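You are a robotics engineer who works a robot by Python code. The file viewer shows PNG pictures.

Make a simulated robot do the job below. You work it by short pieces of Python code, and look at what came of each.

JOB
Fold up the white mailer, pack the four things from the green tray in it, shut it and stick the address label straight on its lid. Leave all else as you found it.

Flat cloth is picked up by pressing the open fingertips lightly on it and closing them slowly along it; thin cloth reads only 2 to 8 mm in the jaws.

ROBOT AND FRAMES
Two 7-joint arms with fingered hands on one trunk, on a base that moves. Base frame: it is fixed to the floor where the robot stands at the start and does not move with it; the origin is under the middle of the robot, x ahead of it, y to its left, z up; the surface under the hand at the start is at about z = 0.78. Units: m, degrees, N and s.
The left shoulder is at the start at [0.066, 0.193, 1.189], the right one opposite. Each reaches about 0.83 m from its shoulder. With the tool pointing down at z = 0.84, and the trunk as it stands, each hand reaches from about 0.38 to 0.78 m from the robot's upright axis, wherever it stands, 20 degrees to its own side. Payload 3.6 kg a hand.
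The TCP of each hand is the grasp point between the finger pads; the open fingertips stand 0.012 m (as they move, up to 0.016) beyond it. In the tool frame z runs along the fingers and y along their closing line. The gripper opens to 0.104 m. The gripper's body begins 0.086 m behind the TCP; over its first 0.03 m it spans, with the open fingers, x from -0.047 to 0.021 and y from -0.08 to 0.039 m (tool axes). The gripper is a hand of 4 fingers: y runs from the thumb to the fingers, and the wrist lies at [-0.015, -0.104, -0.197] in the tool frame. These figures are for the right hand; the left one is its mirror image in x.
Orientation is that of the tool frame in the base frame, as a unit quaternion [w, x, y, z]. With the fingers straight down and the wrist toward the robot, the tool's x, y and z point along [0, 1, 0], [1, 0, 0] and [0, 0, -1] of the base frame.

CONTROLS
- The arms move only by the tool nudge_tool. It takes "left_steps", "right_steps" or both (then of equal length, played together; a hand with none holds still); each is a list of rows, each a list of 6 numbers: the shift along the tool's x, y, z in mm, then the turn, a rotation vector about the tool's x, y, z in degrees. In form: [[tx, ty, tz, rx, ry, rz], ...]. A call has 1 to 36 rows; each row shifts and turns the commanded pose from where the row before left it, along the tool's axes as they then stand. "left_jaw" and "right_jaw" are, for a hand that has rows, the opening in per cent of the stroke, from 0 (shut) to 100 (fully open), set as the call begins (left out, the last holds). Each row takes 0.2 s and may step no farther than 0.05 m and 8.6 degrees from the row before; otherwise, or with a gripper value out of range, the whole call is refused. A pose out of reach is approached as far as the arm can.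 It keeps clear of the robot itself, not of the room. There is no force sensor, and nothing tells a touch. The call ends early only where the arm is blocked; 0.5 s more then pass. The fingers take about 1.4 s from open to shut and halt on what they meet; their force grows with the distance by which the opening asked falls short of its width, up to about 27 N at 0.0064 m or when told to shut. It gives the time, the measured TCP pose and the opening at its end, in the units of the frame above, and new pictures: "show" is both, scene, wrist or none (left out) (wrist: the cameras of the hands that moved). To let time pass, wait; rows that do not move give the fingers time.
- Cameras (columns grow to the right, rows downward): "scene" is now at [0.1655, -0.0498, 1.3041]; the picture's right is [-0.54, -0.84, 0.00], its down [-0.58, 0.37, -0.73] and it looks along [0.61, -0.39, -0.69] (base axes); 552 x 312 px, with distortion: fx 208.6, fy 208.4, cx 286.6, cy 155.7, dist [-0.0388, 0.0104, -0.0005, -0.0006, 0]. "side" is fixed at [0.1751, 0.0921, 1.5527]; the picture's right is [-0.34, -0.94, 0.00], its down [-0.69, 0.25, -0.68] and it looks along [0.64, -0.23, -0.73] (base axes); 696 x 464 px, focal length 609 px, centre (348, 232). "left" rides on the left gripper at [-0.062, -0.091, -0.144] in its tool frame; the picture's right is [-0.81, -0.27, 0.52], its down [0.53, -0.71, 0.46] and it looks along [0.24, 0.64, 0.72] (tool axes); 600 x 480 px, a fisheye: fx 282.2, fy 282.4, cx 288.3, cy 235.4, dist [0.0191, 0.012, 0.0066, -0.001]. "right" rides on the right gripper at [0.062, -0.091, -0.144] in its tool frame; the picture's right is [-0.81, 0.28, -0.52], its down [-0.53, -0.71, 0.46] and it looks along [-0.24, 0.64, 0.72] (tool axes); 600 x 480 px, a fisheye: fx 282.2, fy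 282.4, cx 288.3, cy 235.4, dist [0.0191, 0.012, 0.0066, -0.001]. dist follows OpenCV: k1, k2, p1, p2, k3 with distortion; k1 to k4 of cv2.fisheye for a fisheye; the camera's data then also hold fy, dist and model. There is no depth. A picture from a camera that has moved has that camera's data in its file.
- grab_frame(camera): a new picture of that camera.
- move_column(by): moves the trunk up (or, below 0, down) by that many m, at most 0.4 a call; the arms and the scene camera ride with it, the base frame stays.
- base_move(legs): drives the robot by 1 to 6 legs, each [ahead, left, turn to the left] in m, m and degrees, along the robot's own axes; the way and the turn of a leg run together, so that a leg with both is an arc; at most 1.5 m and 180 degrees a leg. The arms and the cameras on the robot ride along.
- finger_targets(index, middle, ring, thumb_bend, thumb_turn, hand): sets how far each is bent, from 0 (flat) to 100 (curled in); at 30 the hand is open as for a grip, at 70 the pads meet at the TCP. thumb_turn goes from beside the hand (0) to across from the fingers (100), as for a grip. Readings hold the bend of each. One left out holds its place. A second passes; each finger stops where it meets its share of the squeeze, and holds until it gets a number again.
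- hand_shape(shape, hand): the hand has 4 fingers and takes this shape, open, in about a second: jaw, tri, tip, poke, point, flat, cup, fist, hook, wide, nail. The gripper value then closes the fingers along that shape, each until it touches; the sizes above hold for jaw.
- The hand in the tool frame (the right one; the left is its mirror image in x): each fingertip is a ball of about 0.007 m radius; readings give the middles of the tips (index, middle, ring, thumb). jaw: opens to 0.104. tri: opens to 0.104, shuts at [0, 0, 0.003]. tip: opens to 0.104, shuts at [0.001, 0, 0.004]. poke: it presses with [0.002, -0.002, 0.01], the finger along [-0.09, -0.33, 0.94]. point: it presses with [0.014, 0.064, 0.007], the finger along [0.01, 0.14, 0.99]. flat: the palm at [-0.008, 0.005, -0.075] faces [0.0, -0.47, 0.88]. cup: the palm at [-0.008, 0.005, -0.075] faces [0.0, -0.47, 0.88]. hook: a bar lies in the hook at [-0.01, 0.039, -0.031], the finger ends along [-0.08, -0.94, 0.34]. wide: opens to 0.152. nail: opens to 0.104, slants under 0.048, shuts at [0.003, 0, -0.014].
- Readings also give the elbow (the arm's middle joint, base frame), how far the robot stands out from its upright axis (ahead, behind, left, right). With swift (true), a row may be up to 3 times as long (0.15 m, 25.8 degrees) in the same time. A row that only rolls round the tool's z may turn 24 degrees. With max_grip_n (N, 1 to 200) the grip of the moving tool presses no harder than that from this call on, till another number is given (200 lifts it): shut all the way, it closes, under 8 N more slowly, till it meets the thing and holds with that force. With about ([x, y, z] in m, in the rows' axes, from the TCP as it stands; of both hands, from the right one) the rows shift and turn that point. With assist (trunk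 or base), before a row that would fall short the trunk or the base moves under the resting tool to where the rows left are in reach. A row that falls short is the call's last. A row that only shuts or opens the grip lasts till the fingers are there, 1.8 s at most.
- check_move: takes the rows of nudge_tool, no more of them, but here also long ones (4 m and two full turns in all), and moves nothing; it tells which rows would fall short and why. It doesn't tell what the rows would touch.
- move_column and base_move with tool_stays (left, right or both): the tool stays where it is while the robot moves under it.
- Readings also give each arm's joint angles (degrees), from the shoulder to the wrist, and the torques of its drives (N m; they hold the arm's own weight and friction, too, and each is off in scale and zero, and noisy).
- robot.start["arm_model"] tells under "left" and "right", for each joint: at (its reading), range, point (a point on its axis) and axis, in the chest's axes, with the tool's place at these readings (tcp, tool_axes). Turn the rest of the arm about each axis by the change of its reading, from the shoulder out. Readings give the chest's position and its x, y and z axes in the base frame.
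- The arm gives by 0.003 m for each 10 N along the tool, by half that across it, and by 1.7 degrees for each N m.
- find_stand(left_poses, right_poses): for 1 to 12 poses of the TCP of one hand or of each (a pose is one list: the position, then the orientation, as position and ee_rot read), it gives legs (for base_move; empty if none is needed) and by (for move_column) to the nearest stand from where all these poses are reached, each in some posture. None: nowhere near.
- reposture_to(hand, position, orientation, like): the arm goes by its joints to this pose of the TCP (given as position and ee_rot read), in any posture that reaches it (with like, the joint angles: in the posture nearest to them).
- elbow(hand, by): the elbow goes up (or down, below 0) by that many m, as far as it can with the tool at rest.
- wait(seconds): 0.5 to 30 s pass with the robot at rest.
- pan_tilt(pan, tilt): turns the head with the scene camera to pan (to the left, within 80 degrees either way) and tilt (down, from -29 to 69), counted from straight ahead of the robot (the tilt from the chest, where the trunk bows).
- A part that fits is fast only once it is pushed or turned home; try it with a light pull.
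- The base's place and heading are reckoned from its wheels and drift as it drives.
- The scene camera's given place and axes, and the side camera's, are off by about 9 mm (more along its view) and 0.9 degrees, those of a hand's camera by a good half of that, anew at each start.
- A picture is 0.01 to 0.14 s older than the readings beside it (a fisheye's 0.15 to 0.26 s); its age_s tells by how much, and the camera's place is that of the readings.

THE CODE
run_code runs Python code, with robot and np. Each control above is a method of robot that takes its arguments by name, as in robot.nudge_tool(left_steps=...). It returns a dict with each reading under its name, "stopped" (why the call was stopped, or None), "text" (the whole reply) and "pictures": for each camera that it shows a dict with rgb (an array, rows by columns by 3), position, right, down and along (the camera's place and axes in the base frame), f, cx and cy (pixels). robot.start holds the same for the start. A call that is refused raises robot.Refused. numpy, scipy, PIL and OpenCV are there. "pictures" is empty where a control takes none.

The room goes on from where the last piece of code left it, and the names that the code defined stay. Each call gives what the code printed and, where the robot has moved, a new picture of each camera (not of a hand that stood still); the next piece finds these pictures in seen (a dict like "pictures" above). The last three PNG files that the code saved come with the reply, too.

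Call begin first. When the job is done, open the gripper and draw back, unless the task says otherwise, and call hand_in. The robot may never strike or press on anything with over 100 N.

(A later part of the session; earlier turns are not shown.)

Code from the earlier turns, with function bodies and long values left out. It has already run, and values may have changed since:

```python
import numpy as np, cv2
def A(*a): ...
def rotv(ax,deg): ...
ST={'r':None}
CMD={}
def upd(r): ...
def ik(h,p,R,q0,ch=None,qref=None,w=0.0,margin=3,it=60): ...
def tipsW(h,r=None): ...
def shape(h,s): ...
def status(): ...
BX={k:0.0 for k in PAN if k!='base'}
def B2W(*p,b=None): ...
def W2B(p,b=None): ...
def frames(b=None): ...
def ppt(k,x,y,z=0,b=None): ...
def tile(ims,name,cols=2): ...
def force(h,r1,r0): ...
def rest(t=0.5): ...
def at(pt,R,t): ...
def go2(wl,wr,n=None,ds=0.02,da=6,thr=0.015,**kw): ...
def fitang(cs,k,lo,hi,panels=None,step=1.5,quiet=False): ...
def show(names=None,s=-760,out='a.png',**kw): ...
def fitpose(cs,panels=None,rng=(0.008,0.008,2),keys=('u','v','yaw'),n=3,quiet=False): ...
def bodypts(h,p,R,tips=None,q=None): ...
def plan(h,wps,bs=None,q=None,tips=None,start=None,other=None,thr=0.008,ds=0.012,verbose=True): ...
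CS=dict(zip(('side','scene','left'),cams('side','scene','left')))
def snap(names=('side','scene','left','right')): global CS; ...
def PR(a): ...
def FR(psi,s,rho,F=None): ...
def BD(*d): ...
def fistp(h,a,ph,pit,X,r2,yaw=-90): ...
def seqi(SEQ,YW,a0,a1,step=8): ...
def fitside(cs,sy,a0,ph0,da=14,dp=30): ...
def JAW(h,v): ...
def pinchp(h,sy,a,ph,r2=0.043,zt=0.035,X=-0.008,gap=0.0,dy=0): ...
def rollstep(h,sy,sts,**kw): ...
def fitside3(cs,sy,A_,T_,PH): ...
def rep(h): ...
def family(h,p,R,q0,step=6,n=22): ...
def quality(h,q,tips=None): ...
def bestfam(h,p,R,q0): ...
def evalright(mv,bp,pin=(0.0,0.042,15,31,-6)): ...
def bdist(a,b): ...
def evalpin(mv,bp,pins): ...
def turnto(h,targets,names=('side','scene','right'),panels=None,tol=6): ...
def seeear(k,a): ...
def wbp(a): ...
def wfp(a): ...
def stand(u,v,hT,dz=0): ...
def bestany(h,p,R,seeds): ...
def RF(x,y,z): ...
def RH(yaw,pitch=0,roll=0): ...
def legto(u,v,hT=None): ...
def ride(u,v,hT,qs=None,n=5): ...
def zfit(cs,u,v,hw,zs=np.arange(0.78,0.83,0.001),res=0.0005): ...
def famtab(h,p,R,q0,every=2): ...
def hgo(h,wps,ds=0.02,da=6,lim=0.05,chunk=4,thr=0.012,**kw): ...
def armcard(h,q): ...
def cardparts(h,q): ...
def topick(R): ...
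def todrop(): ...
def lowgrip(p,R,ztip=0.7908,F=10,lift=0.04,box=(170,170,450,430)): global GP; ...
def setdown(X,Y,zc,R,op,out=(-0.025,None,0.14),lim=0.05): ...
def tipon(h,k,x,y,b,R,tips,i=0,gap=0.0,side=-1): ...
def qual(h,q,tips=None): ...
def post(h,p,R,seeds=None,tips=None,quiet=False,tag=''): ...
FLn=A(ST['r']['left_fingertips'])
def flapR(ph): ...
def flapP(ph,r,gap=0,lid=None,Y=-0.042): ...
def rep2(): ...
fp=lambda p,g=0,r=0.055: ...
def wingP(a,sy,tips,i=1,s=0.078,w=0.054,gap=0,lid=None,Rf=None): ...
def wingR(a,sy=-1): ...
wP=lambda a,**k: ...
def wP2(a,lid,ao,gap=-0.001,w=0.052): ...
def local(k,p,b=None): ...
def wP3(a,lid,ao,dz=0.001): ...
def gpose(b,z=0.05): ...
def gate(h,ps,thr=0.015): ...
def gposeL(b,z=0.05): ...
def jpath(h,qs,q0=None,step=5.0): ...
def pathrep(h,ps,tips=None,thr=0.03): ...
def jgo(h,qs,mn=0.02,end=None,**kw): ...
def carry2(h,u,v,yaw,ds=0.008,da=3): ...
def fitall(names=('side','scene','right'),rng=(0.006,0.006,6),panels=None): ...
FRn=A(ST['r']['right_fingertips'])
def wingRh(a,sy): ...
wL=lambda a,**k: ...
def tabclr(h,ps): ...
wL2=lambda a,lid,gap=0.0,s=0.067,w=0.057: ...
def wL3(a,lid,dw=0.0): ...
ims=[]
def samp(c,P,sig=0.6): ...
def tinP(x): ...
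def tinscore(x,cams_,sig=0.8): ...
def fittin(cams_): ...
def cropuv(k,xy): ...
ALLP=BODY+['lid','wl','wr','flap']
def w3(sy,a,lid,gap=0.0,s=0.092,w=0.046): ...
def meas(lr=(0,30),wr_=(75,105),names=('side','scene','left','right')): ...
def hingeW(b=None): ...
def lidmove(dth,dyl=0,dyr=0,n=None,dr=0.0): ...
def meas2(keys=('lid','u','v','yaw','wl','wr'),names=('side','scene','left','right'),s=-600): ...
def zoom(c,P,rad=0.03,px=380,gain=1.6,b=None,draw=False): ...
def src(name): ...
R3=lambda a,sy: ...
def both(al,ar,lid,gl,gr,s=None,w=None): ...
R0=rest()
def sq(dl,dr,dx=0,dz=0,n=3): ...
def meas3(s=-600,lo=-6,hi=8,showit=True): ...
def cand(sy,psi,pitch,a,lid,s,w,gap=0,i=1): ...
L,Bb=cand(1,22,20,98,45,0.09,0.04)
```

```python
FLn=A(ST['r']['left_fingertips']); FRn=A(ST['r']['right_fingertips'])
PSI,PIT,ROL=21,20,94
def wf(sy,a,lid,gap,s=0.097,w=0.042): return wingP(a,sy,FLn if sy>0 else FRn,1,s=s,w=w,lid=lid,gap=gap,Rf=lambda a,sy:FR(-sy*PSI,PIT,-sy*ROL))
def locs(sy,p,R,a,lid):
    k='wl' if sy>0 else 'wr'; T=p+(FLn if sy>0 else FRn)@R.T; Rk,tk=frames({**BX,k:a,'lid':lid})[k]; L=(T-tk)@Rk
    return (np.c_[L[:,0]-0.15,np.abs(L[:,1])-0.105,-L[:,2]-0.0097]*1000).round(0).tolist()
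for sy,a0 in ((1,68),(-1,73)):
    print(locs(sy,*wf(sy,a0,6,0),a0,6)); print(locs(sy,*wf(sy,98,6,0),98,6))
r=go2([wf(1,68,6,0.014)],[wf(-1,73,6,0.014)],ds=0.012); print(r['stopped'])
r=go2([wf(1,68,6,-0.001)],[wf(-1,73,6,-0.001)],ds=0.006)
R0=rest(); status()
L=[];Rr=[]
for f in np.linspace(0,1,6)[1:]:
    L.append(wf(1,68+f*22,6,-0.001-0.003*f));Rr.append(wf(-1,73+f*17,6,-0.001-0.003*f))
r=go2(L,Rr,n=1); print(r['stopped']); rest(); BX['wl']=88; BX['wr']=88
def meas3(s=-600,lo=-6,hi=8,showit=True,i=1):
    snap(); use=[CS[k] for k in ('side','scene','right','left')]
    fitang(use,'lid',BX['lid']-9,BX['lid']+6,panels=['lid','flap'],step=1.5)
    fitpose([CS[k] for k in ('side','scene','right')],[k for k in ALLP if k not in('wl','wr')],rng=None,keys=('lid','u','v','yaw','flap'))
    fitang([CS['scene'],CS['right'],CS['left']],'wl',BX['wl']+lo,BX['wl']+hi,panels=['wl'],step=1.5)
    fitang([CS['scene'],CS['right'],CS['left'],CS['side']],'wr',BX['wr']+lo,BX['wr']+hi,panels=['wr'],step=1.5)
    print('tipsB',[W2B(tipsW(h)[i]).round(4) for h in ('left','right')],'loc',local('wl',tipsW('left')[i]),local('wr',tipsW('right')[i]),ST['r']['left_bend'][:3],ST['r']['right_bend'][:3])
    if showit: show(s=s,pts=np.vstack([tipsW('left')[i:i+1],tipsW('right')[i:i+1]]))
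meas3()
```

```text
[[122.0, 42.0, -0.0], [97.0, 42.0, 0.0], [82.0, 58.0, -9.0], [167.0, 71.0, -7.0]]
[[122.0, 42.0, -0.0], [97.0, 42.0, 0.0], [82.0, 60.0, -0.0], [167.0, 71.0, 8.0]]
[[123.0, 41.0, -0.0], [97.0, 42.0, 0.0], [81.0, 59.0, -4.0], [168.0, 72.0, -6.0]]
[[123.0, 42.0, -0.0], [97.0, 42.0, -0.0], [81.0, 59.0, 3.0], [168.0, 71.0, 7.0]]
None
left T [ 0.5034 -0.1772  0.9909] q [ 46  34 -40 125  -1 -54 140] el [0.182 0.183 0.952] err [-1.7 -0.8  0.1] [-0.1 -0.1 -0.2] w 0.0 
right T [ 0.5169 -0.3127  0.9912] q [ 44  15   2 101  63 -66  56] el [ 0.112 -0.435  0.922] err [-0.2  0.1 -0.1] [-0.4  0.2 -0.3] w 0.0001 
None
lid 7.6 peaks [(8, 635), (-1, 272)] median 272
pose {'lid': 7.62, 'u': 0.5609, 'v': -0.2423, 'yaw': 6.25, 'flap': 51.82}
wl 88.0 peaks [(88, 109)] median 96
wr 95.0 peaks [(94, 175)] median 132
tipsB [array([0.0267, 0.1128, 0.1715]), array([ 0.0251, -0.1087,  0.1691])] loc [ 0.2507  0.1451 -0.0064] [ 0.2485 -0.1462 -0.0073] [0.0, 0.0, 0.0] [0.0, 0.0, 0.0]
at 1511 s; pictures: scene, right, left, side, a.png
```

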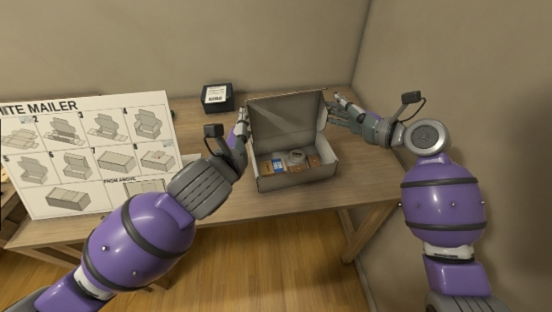

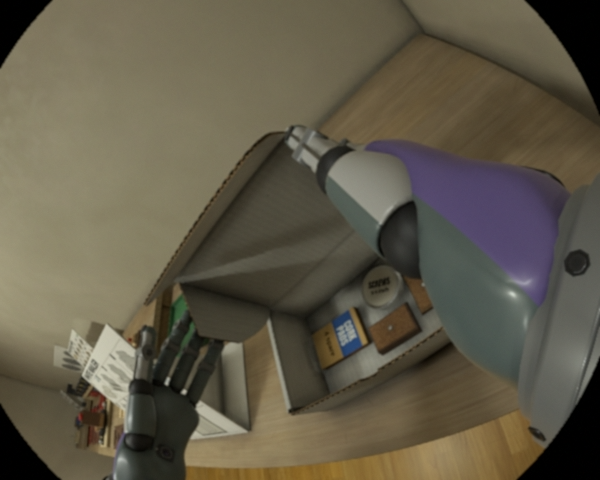

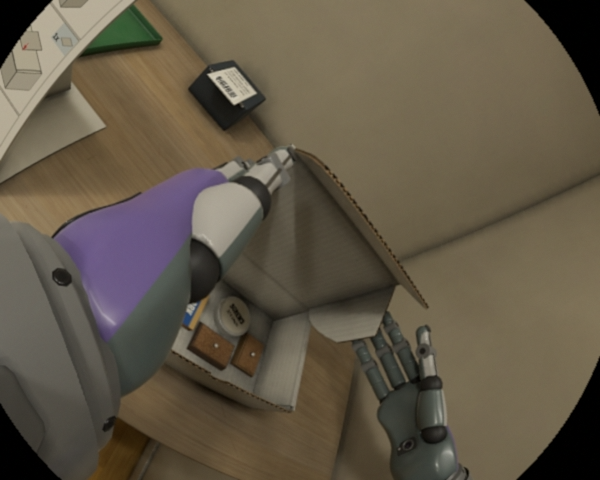

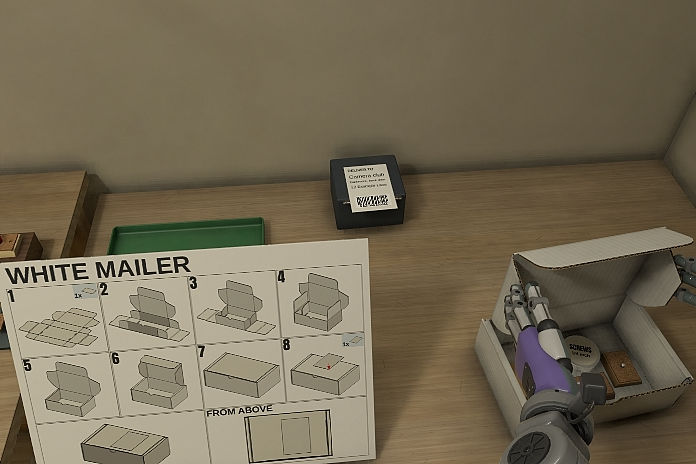

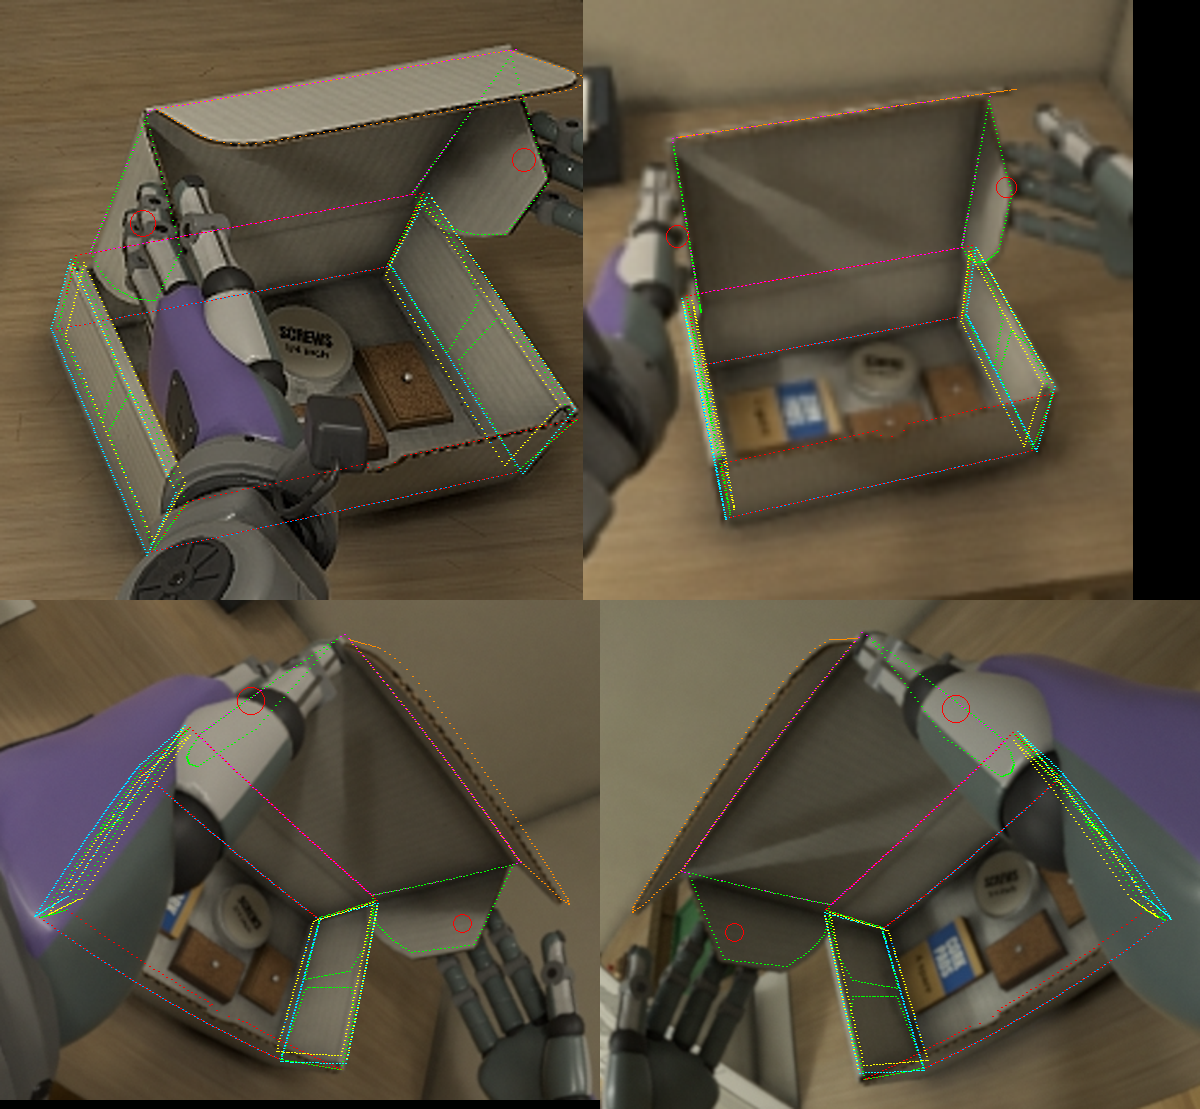

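```python
sq(0.008,0.001); BX['wl']=95;BX['wr']=97
meas3()
```

```text
lid 8.1 peaks [(9, 617), (0, 329)] median 329
pose {'lid': 8.12, 'u': 0.5602, 'v': -0.2416, 'yaw': 6.01, 'flap': 52.38}
wl 99.0 peaks [(100, 120), (89, 114)] median 113
wr 98.0 peaks [(98, 170)] median 148
tipsB [array([0.0264, 0.1009, 0.1702]), array([ 0.0277, -0.1069,  0.1682])] loc [ 0.2498  0.1446 -0.0022] [ 0.2476 -0.1427 -0.0072] [0.0, 0.0, 0.0] [0.0, 1.0, 1.0]
at 1513 s; pictures: scene, right, left, side, a.png
```

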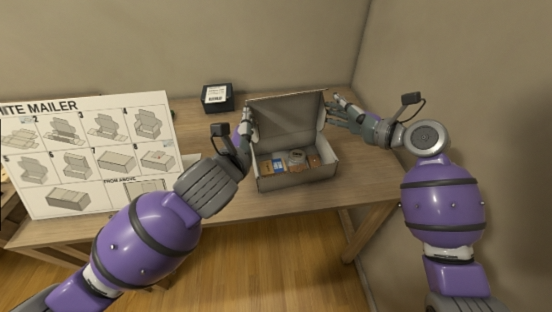

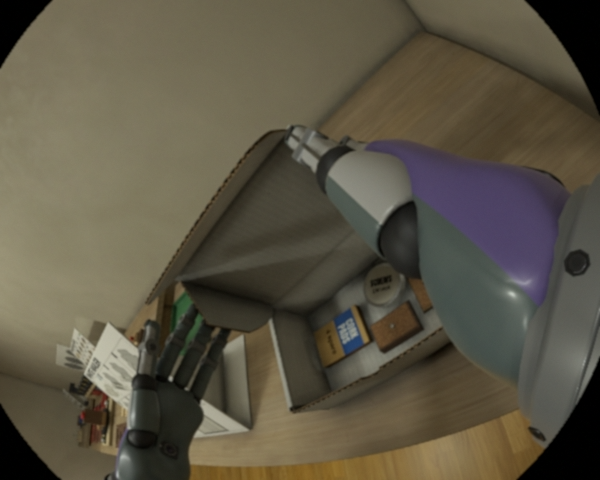

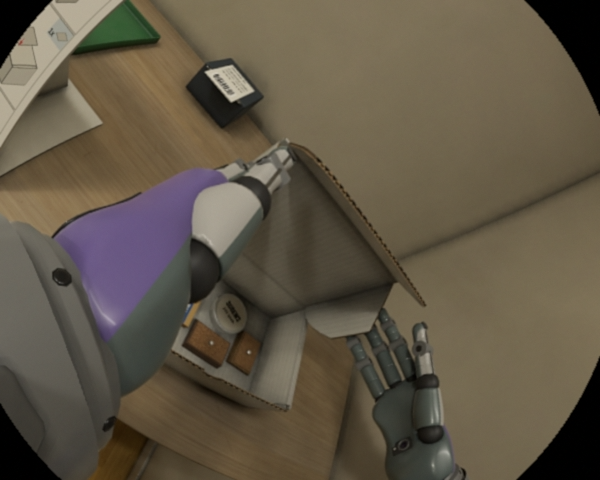

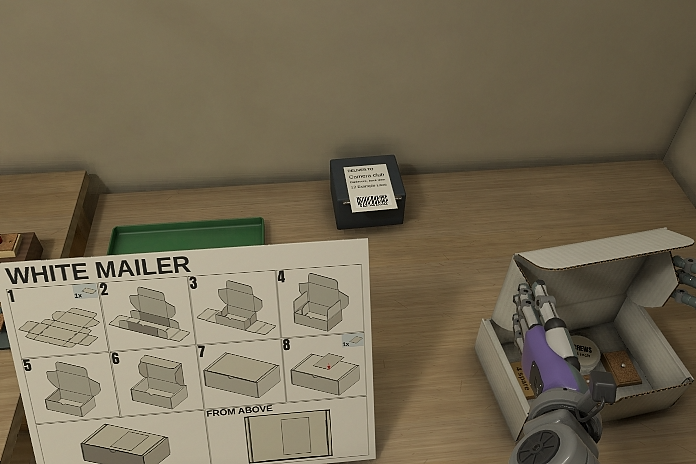

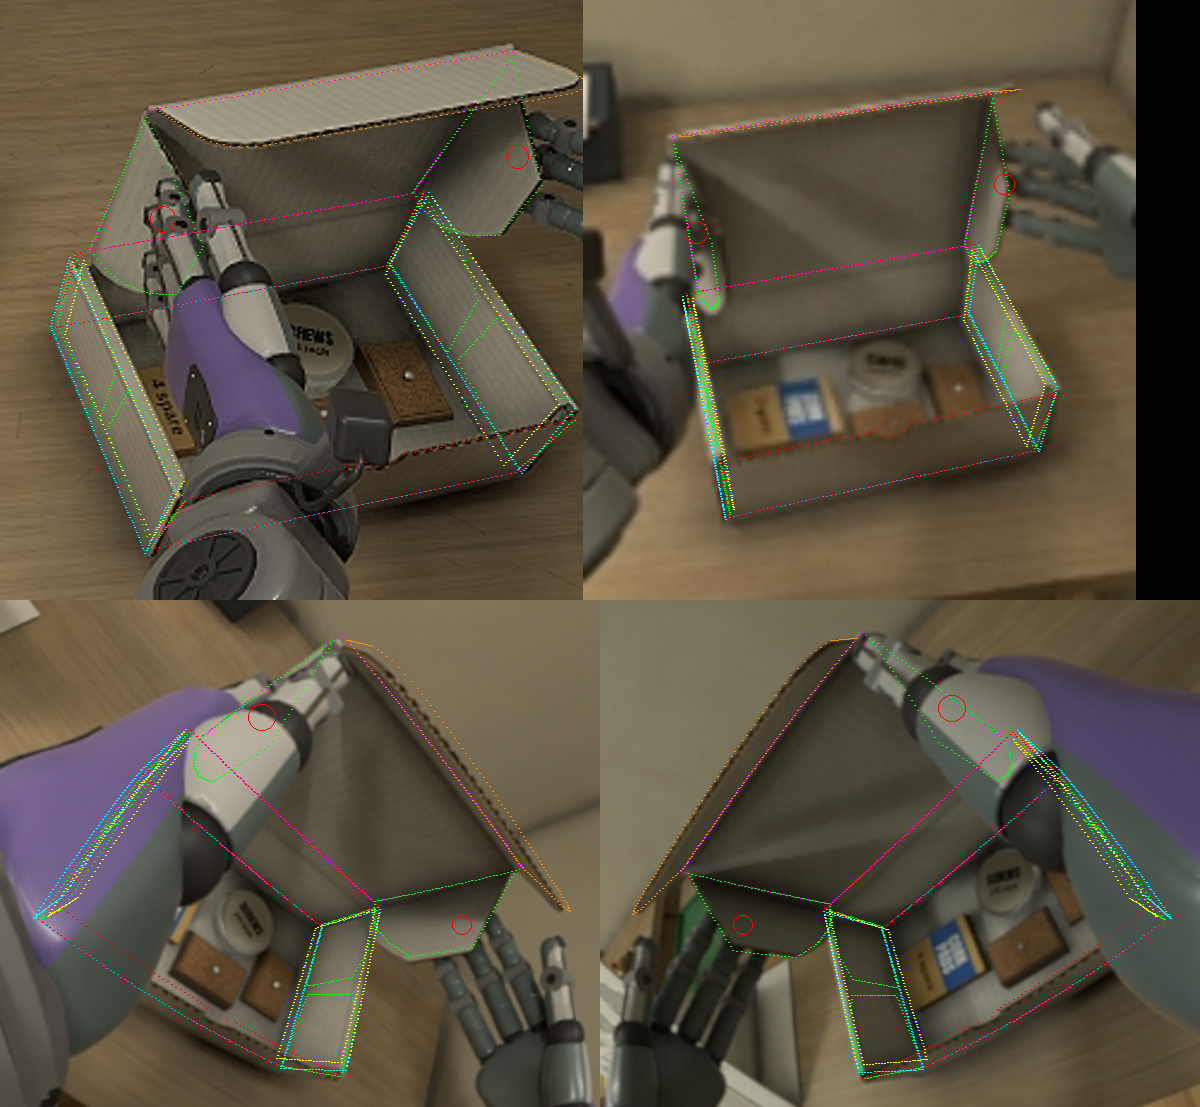

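```python
def lidmove(dth,dyl=0,dyr=0,n=None,dr=0.0,i=1,rot=0.0):
    hp,ax=hingeW(); n=n or max(2,int(abs(dth)/2)); L=[];Rr=[]
    for h,out,dy in (('left',L,-dyl),('right',Rr,dyr)):
        t=tipsW(h)[i]; rad=t-hp; rad=rad-ax*(rad@ax); off=CMD[h][0]-t
        for f in np.linspace(0,1,n+1)[1:]:
            d=rotv(ax,dth*f)@(rad*(1-dr*f/np.linalg.norm(rad)))-rad+BD(0,dy*f,0); Q=rotv(ax,dth*f*rot)
            out.append((t+d+Q@off,Q@CMD[h][1]))
    r=go2(L,Rr,n=1); BX['lid']+=dth; rest(); return r
r=lidmove(13,0.001,0.002,dr=0.002,rot=0.5); print(r['stopped']); meas3(); status()
```

```text
None
lid 12.6 peaks [(12, 690), (24, 363)] median 363
pose {'lid': 12.06, 'u': 0.5595, 'v': -0.2425, 'yaw': 6.91, 'flap': 53.5}
wl 93.5 peaks [(94, 112), (105, 95)] median 97
wr 96.5 peaks [(96, 151)] median 131
tipsB [array([0.0113, 0.1031, 0.1534]), array([ 0.0086, -0.1062,  0.1539])] loc [ 0.2384  0.1554 -0.0012] [ 0.2394 -0.1574 -0.0072] [0.0, 0.0, 0.0] [0.0, 0.0, 0.0]
left T [ 0.4776 -0.2069  0.9664] q [ 38  27 -43 122 -19 -49 142] el [0.149 0.157 0.928] err [-1.9 -0.6  0.7] [ 0.1  0.2 -0.1] w 0.0001 
right T [ 0.4879 -0.2972  0.966 ] q [ 35  12   3 105  67 -59  45] el [ 0.067 -0.415  0.904] err [-0.7  0.6 -0.4] [-0.2 -0.1 -0.4] w 0.0961
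at 1515 s; pictures: scene, right, left, side, a.png
```

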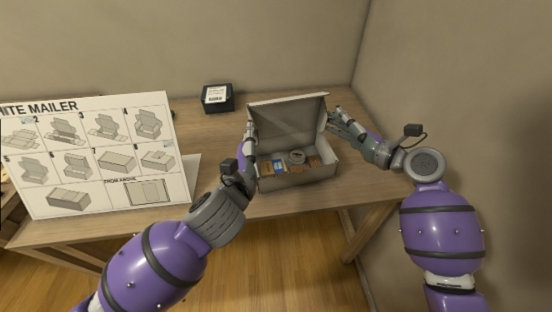

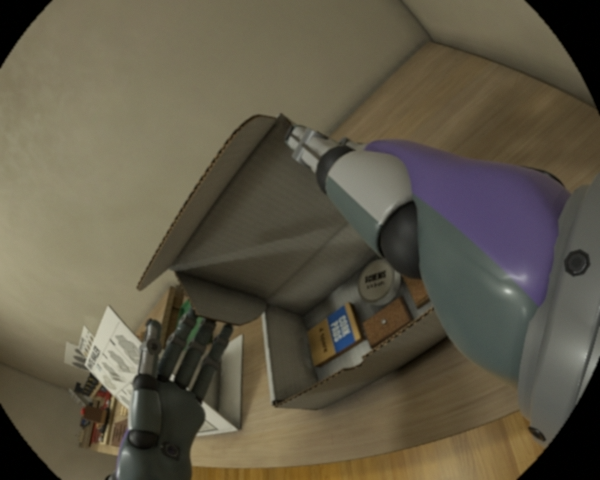

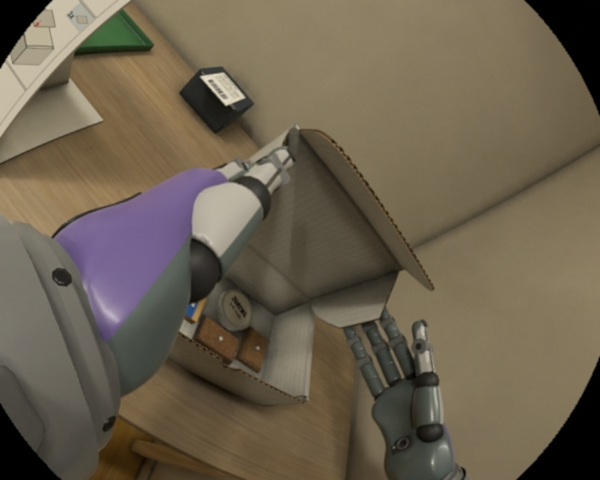

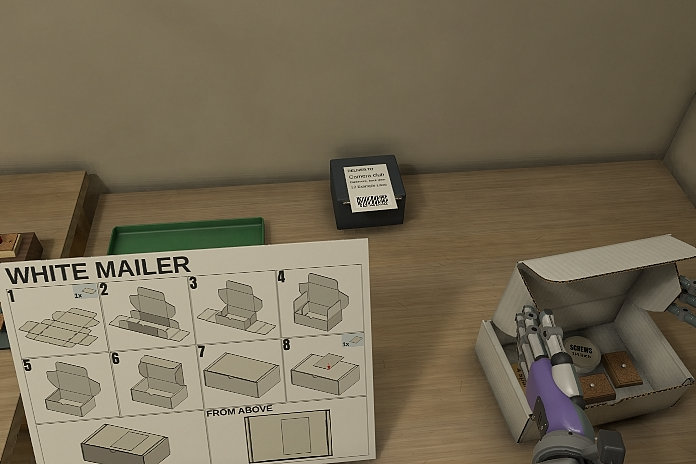

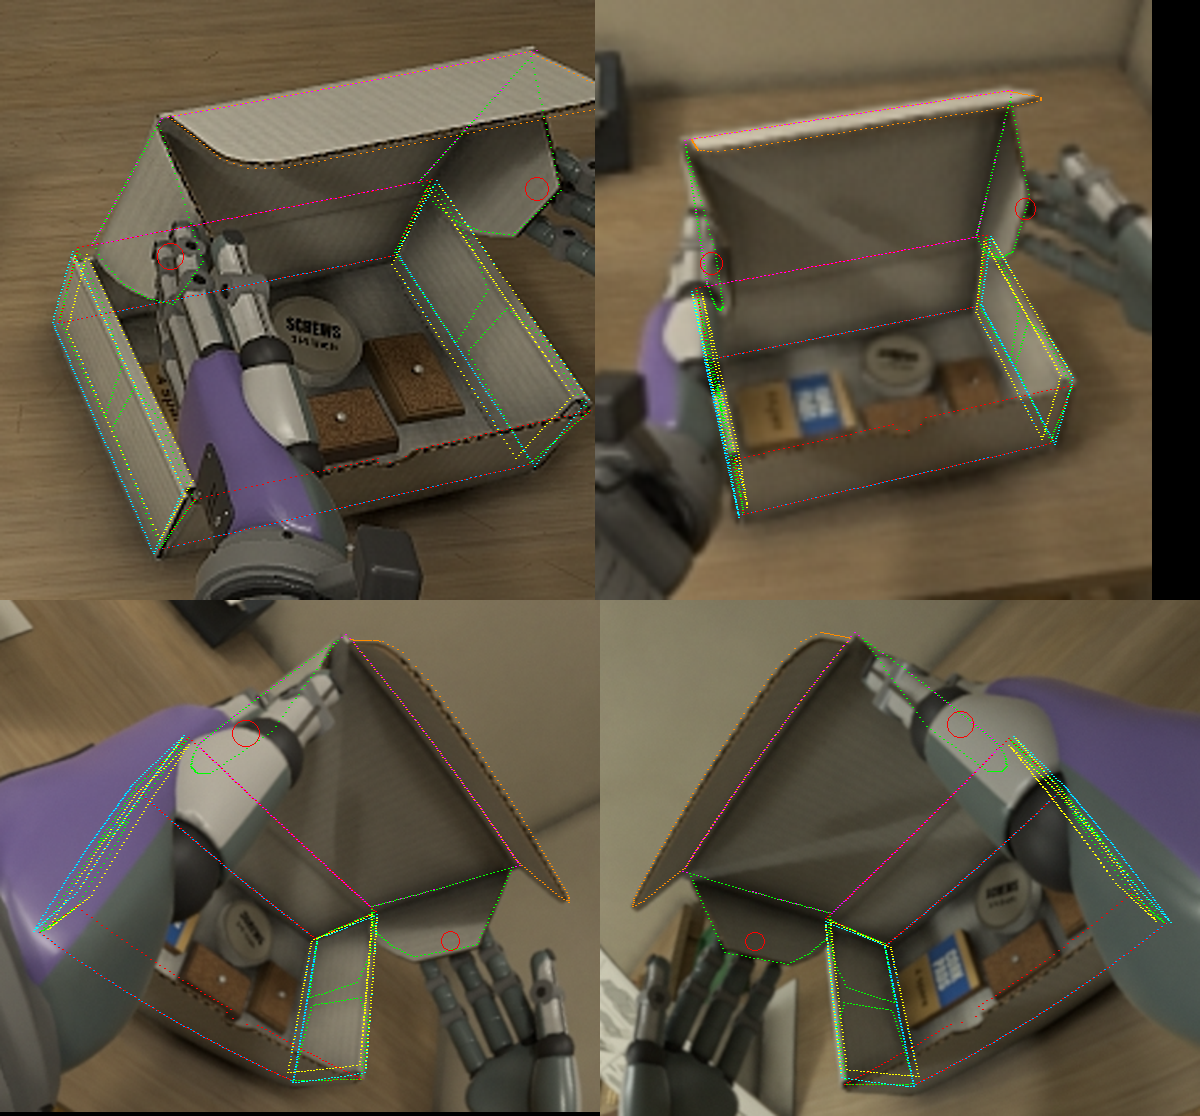

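```python
print(src('zoom')[1]); print(src('tile')[1])
PL=B2W(A(0.065,0.105,0.08)) if True else None
PR=B2W(A(0.065,-0.105,0.08))
ims=[zoom(CS['side'],PL,0.035),zoom(CS['side'],PR,0.035),zoom(CS['right'],PL,0.04),zoom(CS['left'],PR,0.04)]
tile(ims,'a.png')
```

```text
Traceback (most recent call last):
  File "code257", line 1, in <module>
    print(src('zoom')[1]); print(src('tile')[1])
          ~~~~~~~~~~~^^^
TypeError: 'NoneType' object is not subscriptable
at 1515 s; pictures: none, as the robot has not moved
```

```python
PL=B2W(A(0.065,0.105,0.08)); PR=B2W(A(0.065,-0.105,0.08))
ims=[zoom(CS['side'],PL,0.035),zoom(CS['side'],PR,0.035),zoom(CS['right'],PL,0.04),zoom(CS['left'],PR,0.04)]
print([type(i) for i in ims])
tile(ims,'a.png')
```

```text
[<class 'PIL.Image.Image'>, <class 'PIL.Image.Image'>, <class 'PIL.Image.Image'>, <class 'PIL.Image.Image'>]
at 1515 s; pictures: a.png
```

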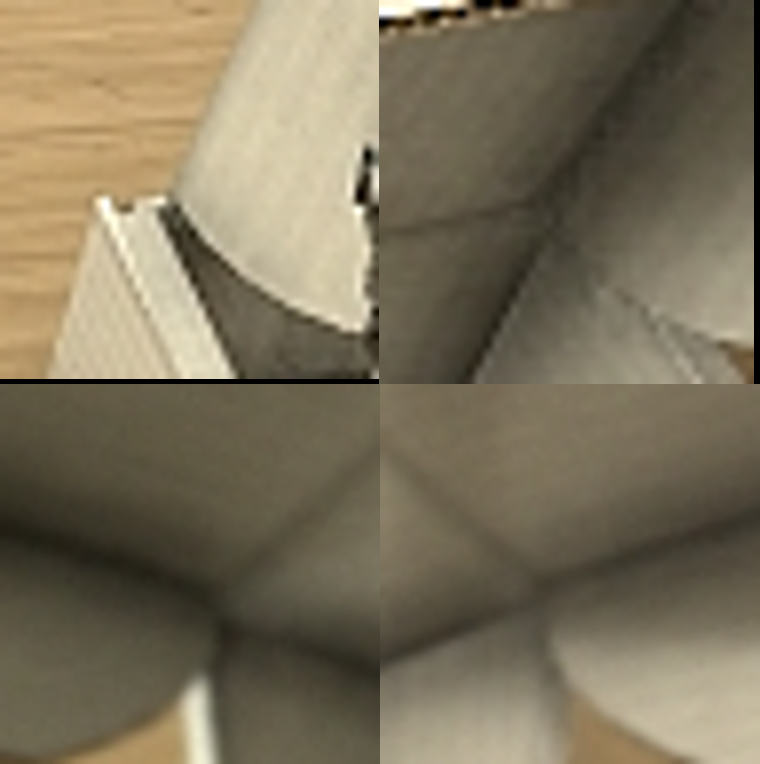

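```python
sq(-0.02,-0.02,n=3); sq(-0.022,-0.02,n=2); BX['wl']=73;BX['wr']=75; BX['lid']=8
meas3(lo=-9,hi=9,showit=False)
def cf(sy,lid,gap,s=0.082,n=-0.003,psi=7,pit=10,rol=92):
    tips=FLn if sy>0 else FRn
    P=ppt('lid',0.15+s,sy*(0.1077+0.007+gap),n,{**BX,'lid':lid})
    return at(P,FR(-sy*psi,pit,-sy*rol),tips[1])
def lidloc(p,R,tips,lid):
    Rk,tk=frames({**BX,'lid':lid})['lid']; L=(p+tips@R.T-tk)@Rk; L[:,0]-=0.15; return (L*1000).round(0).tolist()
for sy in (1,-1):
    tips=np.vstack([FLn if sy>0 else FRn,[sy*0.008,0.005,-0.075],[sy*0.015,-0.104,-0.197]])
    print(lidloc(*cf(sy,7,0),tips,7)); print(lidloc(*cf(sy,40,0,pit=5),tips,40)); p,R=cf(sy,40,0,pit=5); print([(W2B(p+R@t)*1000).round(0).tolist() for t in tips])
print(src('plan')[1] if src('plan') else None)
```

```text
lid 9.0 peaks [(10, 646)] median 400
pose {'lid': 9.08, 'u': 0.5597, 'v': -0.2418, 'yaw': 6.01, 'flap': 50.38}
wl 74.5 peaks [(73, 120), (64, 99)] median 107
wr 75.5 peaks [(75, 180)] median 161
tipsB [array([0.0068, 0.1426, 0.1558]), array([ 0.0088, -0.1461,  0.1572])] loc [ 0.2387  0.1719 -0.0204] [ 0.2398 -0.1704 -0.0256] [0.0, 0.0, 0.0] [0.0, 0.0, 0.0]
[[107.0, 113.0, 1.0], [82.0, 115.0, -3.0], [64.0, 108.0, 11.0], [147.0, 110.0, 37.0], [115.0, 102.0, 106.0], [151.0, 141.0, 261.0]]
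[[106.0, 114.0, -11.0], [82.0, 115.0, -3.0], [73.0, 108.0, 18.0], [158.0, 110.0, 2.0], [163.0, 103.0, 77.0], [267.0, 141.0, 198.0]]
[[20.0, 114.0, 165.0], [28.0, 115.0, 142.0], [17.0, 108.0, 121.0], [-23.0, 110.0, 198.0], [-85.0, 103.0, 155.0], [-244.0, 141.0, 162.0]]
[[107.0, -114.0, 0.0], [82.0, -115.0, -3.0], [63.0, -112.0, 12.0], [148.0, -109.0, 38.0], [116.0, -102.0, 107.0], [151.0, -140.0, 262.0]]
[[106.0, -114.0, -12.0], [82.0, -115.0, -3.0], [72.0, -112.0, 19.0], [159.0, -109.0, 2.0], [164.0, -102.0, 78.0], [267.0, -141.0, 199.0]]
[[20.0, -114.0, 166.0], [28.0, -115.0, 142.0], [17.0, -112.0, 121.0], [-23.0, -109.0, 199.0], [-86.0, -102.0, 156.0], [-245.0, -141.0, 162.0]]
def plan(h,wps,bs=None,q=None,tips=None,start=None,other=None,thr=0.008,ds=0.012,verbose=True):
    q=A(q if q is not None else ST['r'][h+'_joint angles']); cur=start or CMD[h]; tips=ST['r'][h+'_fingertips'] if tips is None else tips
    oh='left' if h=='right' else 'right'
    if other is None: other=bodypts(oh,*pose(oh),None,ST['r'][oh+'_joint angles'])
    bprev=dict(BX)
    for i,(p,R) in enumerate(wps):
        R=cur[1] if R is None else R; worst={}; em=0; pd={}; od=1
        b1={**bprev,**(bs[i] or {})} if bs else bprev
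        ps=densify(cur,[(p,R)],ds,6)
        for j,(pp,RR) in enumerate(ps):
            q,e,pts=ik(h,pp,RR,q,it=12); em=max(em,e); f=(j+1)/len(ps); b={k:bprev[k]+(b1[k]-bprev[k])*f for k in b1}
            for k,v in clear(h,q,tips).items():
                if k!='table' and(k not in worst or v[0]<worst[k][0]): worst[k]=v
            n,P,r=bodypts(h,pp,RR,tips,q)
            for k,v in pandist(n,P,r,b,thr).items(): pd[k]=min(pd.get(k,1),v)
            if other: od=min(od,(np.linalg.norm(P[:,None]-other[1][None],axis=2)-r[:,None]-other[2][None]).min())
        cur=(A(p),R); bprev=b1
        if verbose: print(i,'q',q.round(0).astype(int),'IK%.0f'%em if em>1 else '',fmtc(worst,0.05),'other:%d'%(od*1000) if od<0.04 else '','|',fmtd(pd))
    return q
at 1518 s; pictures: scene, right, left, side
```

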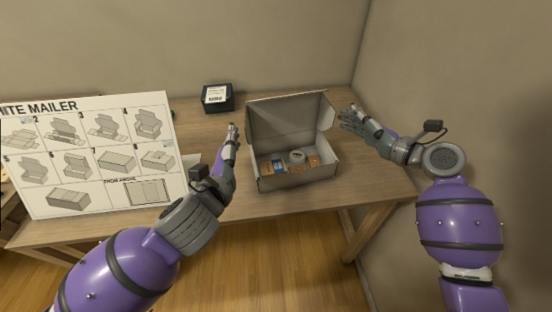

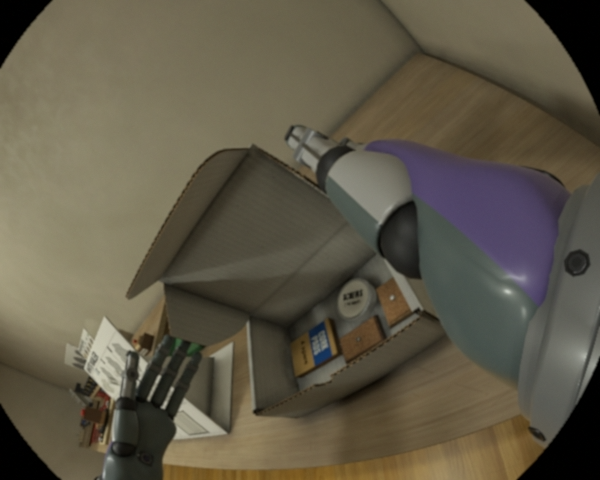

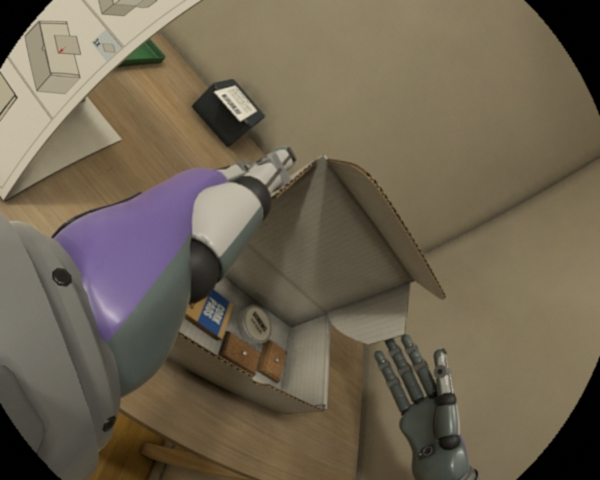

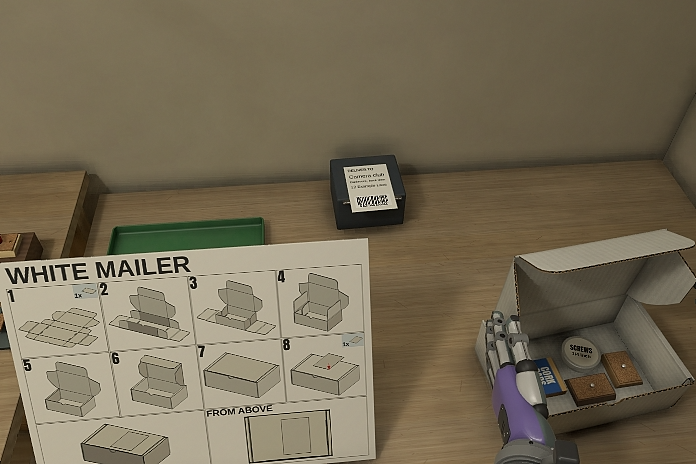

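```python
npl=A(0,-0.47,0.88); dpl=A(0,0.88,0.47)
for h in ('left','right'):
    for tb in (15,0):
        r=upd(robot.finger_targets(thumb_bend=tb,hand=h)); r=rest()
        t=A(r[h+'_fingertips']); print(h,tb,r[h+'_bend'],t[3],'n',(t@npl*1000).round(0),'d',(t@dpl*1000).round(0))
```

```text
left 15 [0.0, 0.0, 0.0, 22.0, 1.0] [-0.1079 -0.0387 -0.0853] n [-67. -68. -67. -57.] d [ 74.  84.  74. -74.]
left 0 [0.0, 0.0, 0.0, 0.0, 4.0] [-0.1071 -0.0457 -0.0898] n [-67. -68. -67. -58.] d [ 74.  84.  74. -82.]
right 15 [0.0, 0.0, 0.0, 15.0, 3.0] [ 0.1081 -0.0389 -0.0851] n [-67. -68. -68. -57.] d [ 75.  84.  74. -74.]
right 0 [0.0, 0.0, 0.0, 2.0, 0.0] [ 0.1068 -0.0464 -0.0889] n [-67. -68. -68. -56.] d [ 75.  84.  74. -83.]
at 1524 s; pictures: scene, right, left, side
```

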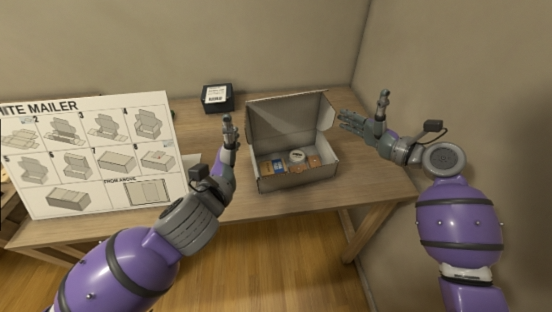

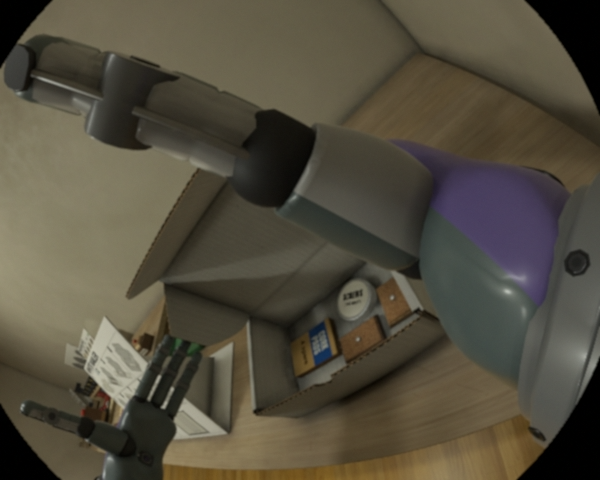

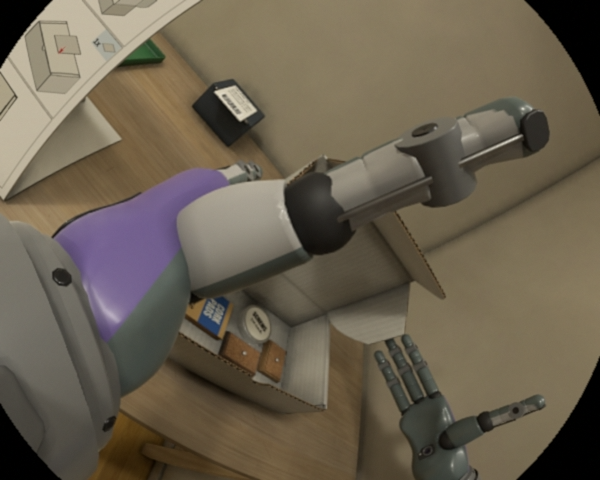

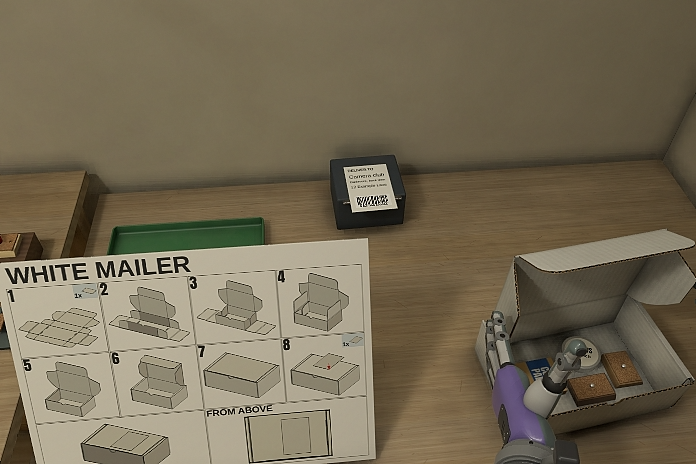

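```python
FLn=A(ST['r']['left_fingertips']); FRn=A(ST['r']['right_fingertips'])
kw=dict(s=0.085,n=-0.003,psi=8,pit=10,rol=89)
for h,sy in (('left',1),('right',-1)):
    plan(h,[cf(sy,9,0.04,**kw),cf(sy,9,0.0,**kw),cf(sy,45,0.0,**{**kw,'pit':4})],bs=[{}, {'wl':96,'wr':96},{'lid':45}])
    print(lidloc(*cf(sy,9,0,**kw),FLn if sy>0 else FRn,9))
```

```text
0 q [ 40  23 -38 113 -29 -48 145]    | 
1 q [ 42  17 -40 108 -32 -49 144]    | index_tip/wl:-3 index_tip/lid:0 ring_tip/wl:1 middle_tip/wl:1 index/wl:2 middle_tip/lid:3 middle/wl:3 ring/wl:6
2 q [ 31  15 -41 109 -53 -42 155]    | index_tip/wl:-2 index_tip/lid:0 middle_tip/wl:1 ring_tip/wl:1 index/wl:1 middle_tip/lid:3 middle/wl:3 index/lid:4
[[109.0, 112.0, 0.0], [85.0, 115.0, -3.0], [67.0, 114.0, 13.0], [244.0, 83.0, 121.0]]
0 q [ 41   7   3  94  59 -47  42]    | 
1 q [ 40   3   1  98  52 -46  46]    | index_tip/wr:-2 index_tip/lid:0 middle_tip/wr:1 index/wr:2 ring_tip/wr:2 middle_tip/lid:3 middle/wr:3 index/lid:6
2 q [ 29   5   1 101  68 -38  30]    | index_tip/wr:-1 index_tip/lid:0 middle_tip/wr:1 index/wr:1 ring_tip/wr:2 middle_tip/lid:3 middle/wr:3 index/lid:4
[[108.0, -112.0, -0.0], [85.0, -115.0, -3.0], [66.0, -116.0, 14.0], [244.0, -82.0, 121.0]]
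at 1524 s; pictures: none, as the robot has not moved
```

```python
kw=dict(s=0.083,n=-0.001,psi=8,pit=10,rol=90.5)
r=go2([cf(1,9,0.04,**kw)],[cf(-1,9,0.04,**kw)],ds=0.012); print(r['stopped']); R0=rest(); status()
r=go2([cf(1,9,0.002,**kw)],[cf(-1,9,0.002,**kw)],ds=0.005); print(r['stopped']); rest(); status()
BX['wl']=94;BX['wr']=94; meas3()
print(force('left',ST['r'],R0).round(1),force('right',ST['r'],R0).round(1))
```

```text
None
left T [ 0.5423 -0.166   0.9617] q [ 39  22 -37 113 -29 -47 146] el [0.151 0.133 0.916] err [-1.7 -1.7 -1.4] [-0.1  0.  -0.1] w 0.1687 
right T [ 0.5611 -0.3228  0.9613] q [ 41  12  -1  94  61 -43  46] el [ 0.1   -0.416  0.912] err [ 0.5 -1.7 -1.6] [-0.2  0.   0.2] w 0.1682 
None
left T [ 0.5454 -0.2032  0.963 ] q [ 42  17 -40 109 -32 -49 145] el [0.164 0.098 0.912] err [-2.5 -1.1 -0.1] [-0.1  0.  -0.1] w 0.1687 
right T [ 0.558  -0.2821  0.9641] q [ 40  13  -9  97  54 -37  56] el [ 0.094 -0.419  0.912] err [1.3 1.2 1.2] [-0.2  0.   0.2] w 0.1682 
lid 8.1 peaks [(8, 523)] median 267
pose {'lid': 7.52, 'u': 0.559, 'v': -0.2426, 'yaw': 7.09, 'flap': 51.5}
wl 98.0 peaks [(98, 76), (91, 69)] median 69
wr 86.5 peaks [(88, 134), (102, 103)] median 100
tipsB [array([0.0677, 0.1152, 0.1576]), array([ 0.0675, -0.116 ,  0.1593])] loc [ 0.2326  0.1043 -0.0101] [ 0.2344 -0.1064 -0.0109] [0.0, 0.0, 0.0] [0.0, 0.0, 0.0]
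[-4.   3.8  0.5] [-2.1 -0.4  0.7]
at 1529 s; pictures: scene, right, left, side, a.png
```

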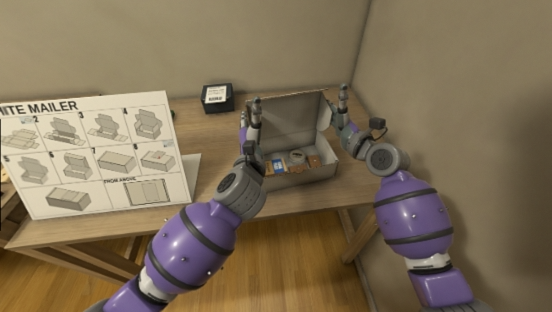

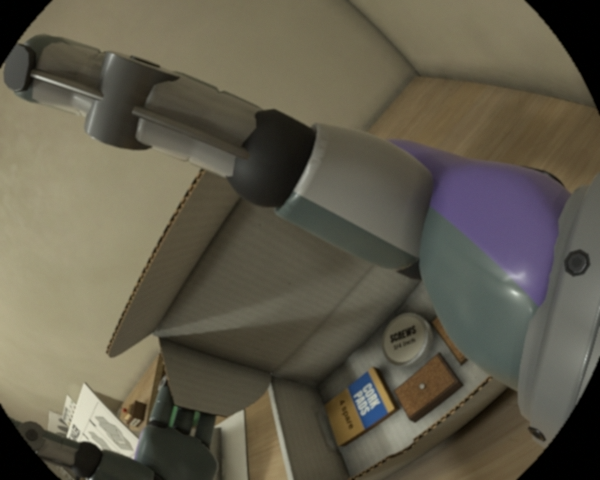

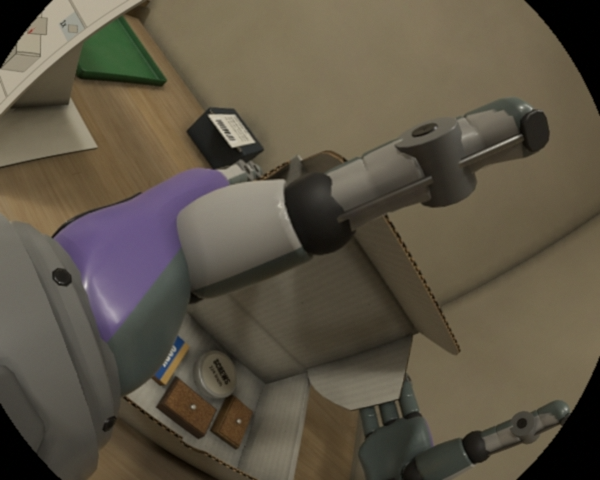

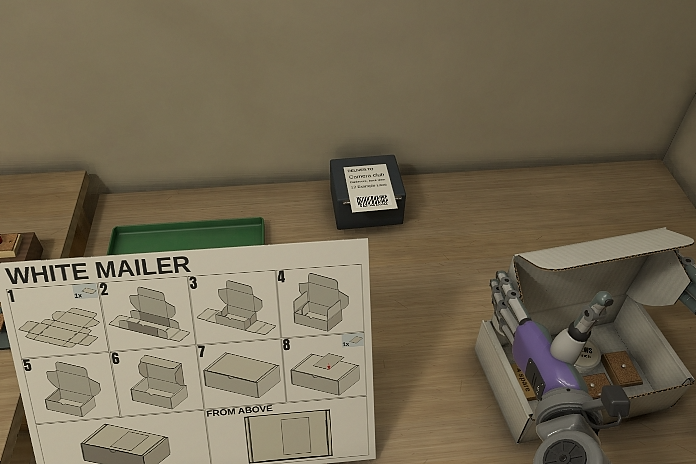

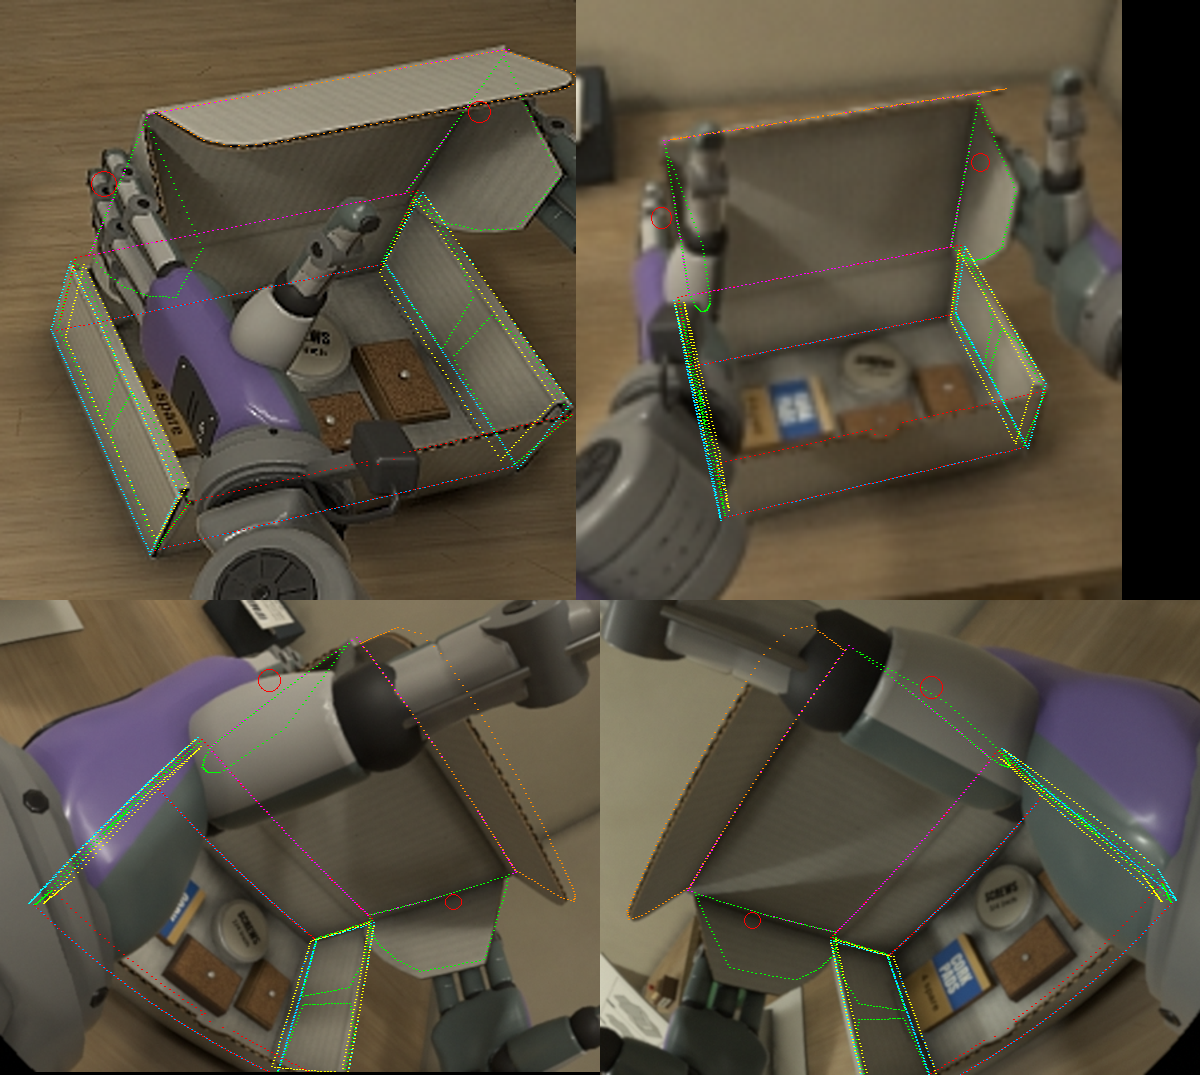

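```python
kw=dict(s=0.083,n=-0.001,psi=-5,pit=10,rol=90.5)
BX['wl']=82
for h,sy in (('left',1),('right',-1)):
    q=plan(h,[cf(sy,8,0.0,**kw),cf(sy,25,0.0,**kw),cf(sy,45,0.0,**{**kw,'pit':8})],bs=[{'wl':96,'wr':96},{'lid':25},{'lid':45}])
pl,Rl=cf(1,8,0,**kw); pr,Rr_=cf(-1,8,0,**kw)
ql=ik('left',pl,Rl,A(ST['r']['left_joint angles']),it=40)[0]; qr=ik('right',pr,Rr_,A(ST['r']['right_joint angles']),it=40)[0]
a=bodypts('left',pl,Rl,FLn,ql); b=bodypts('right',pr,Rr_,FRn,qr)
D=np.linalg.norm(a[1][:,None]-b[1][None],axis=2)-a[2][:,None]-b[2][None]; i,j=np.unravel_index(D.argmin(),D.shape); print(D.min(),a[0][i],b[0][j])
print([j['range'] for j in robot.start['arm_model']['left']['joints']] if 'joints' in robot.start['arm_model']['left'] else robot.start['arm_model']['left'].keys())
```

```text
0 q [ 43   3 -39  99 -50 -58 151]    | index_tip/wl:-3 ring_tip/wl:-3 index/wl:-1 index_tip/lid:0 middle_tip/wl:0 ring/wl:0 middle/wl:1 middle_tip/lid:3
1 q [ 40   3 -41 102 -52 -60 151]    | index_tip/wl:-3 ring_tip/wl:-3 index/wl:-1 index_tip/lid:-1 middle/wl:0 middle_tip/wl:0 ring/wl:1 index/lid:1
2 q [ 36   3 -43 102 -59 -59 156]    | palm/flap:-5 ring_tip/wl:-2 index/wl:-2 index/flap:0 middle/wl:0 middle_tip/wl:0 ring/wl:1 index/lid:1
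0 q [ 38  -1  -5 100  27 -36  67]    | index_tip/wr:-3 ring_tip/wr:-1 index/wr:-1 index_tip/lid:0 middle_tip/wr:0 middle/wr:2 ring/wr:2 middle_tip/lid:3
1 q [ 33   0  -5 105  28 -36  67]    | index_tip/wr:-3 index/wr:-2 ring_tip/wr:-1 index_tip/lid:0 middle/wr:0 middle_tip/wr:0 index/lid:1 ring/wr:2
2 q [ 28   2  -6 106  32 -30  64]    | palm/flap:-5 index/wr:-2 ring_tip/wr:-1 index/flap:0 middle_tip/wr:0 middle/wr:0 index/lid:1 index_tip/lid:1
0.05720567101549412 fore fore
dict_keys(['at', 'range', 'point', 'axis', 'slides', 'tcp', 'tool_axes'])
at 1529 s; pictures: none, as the robot has not moved
```

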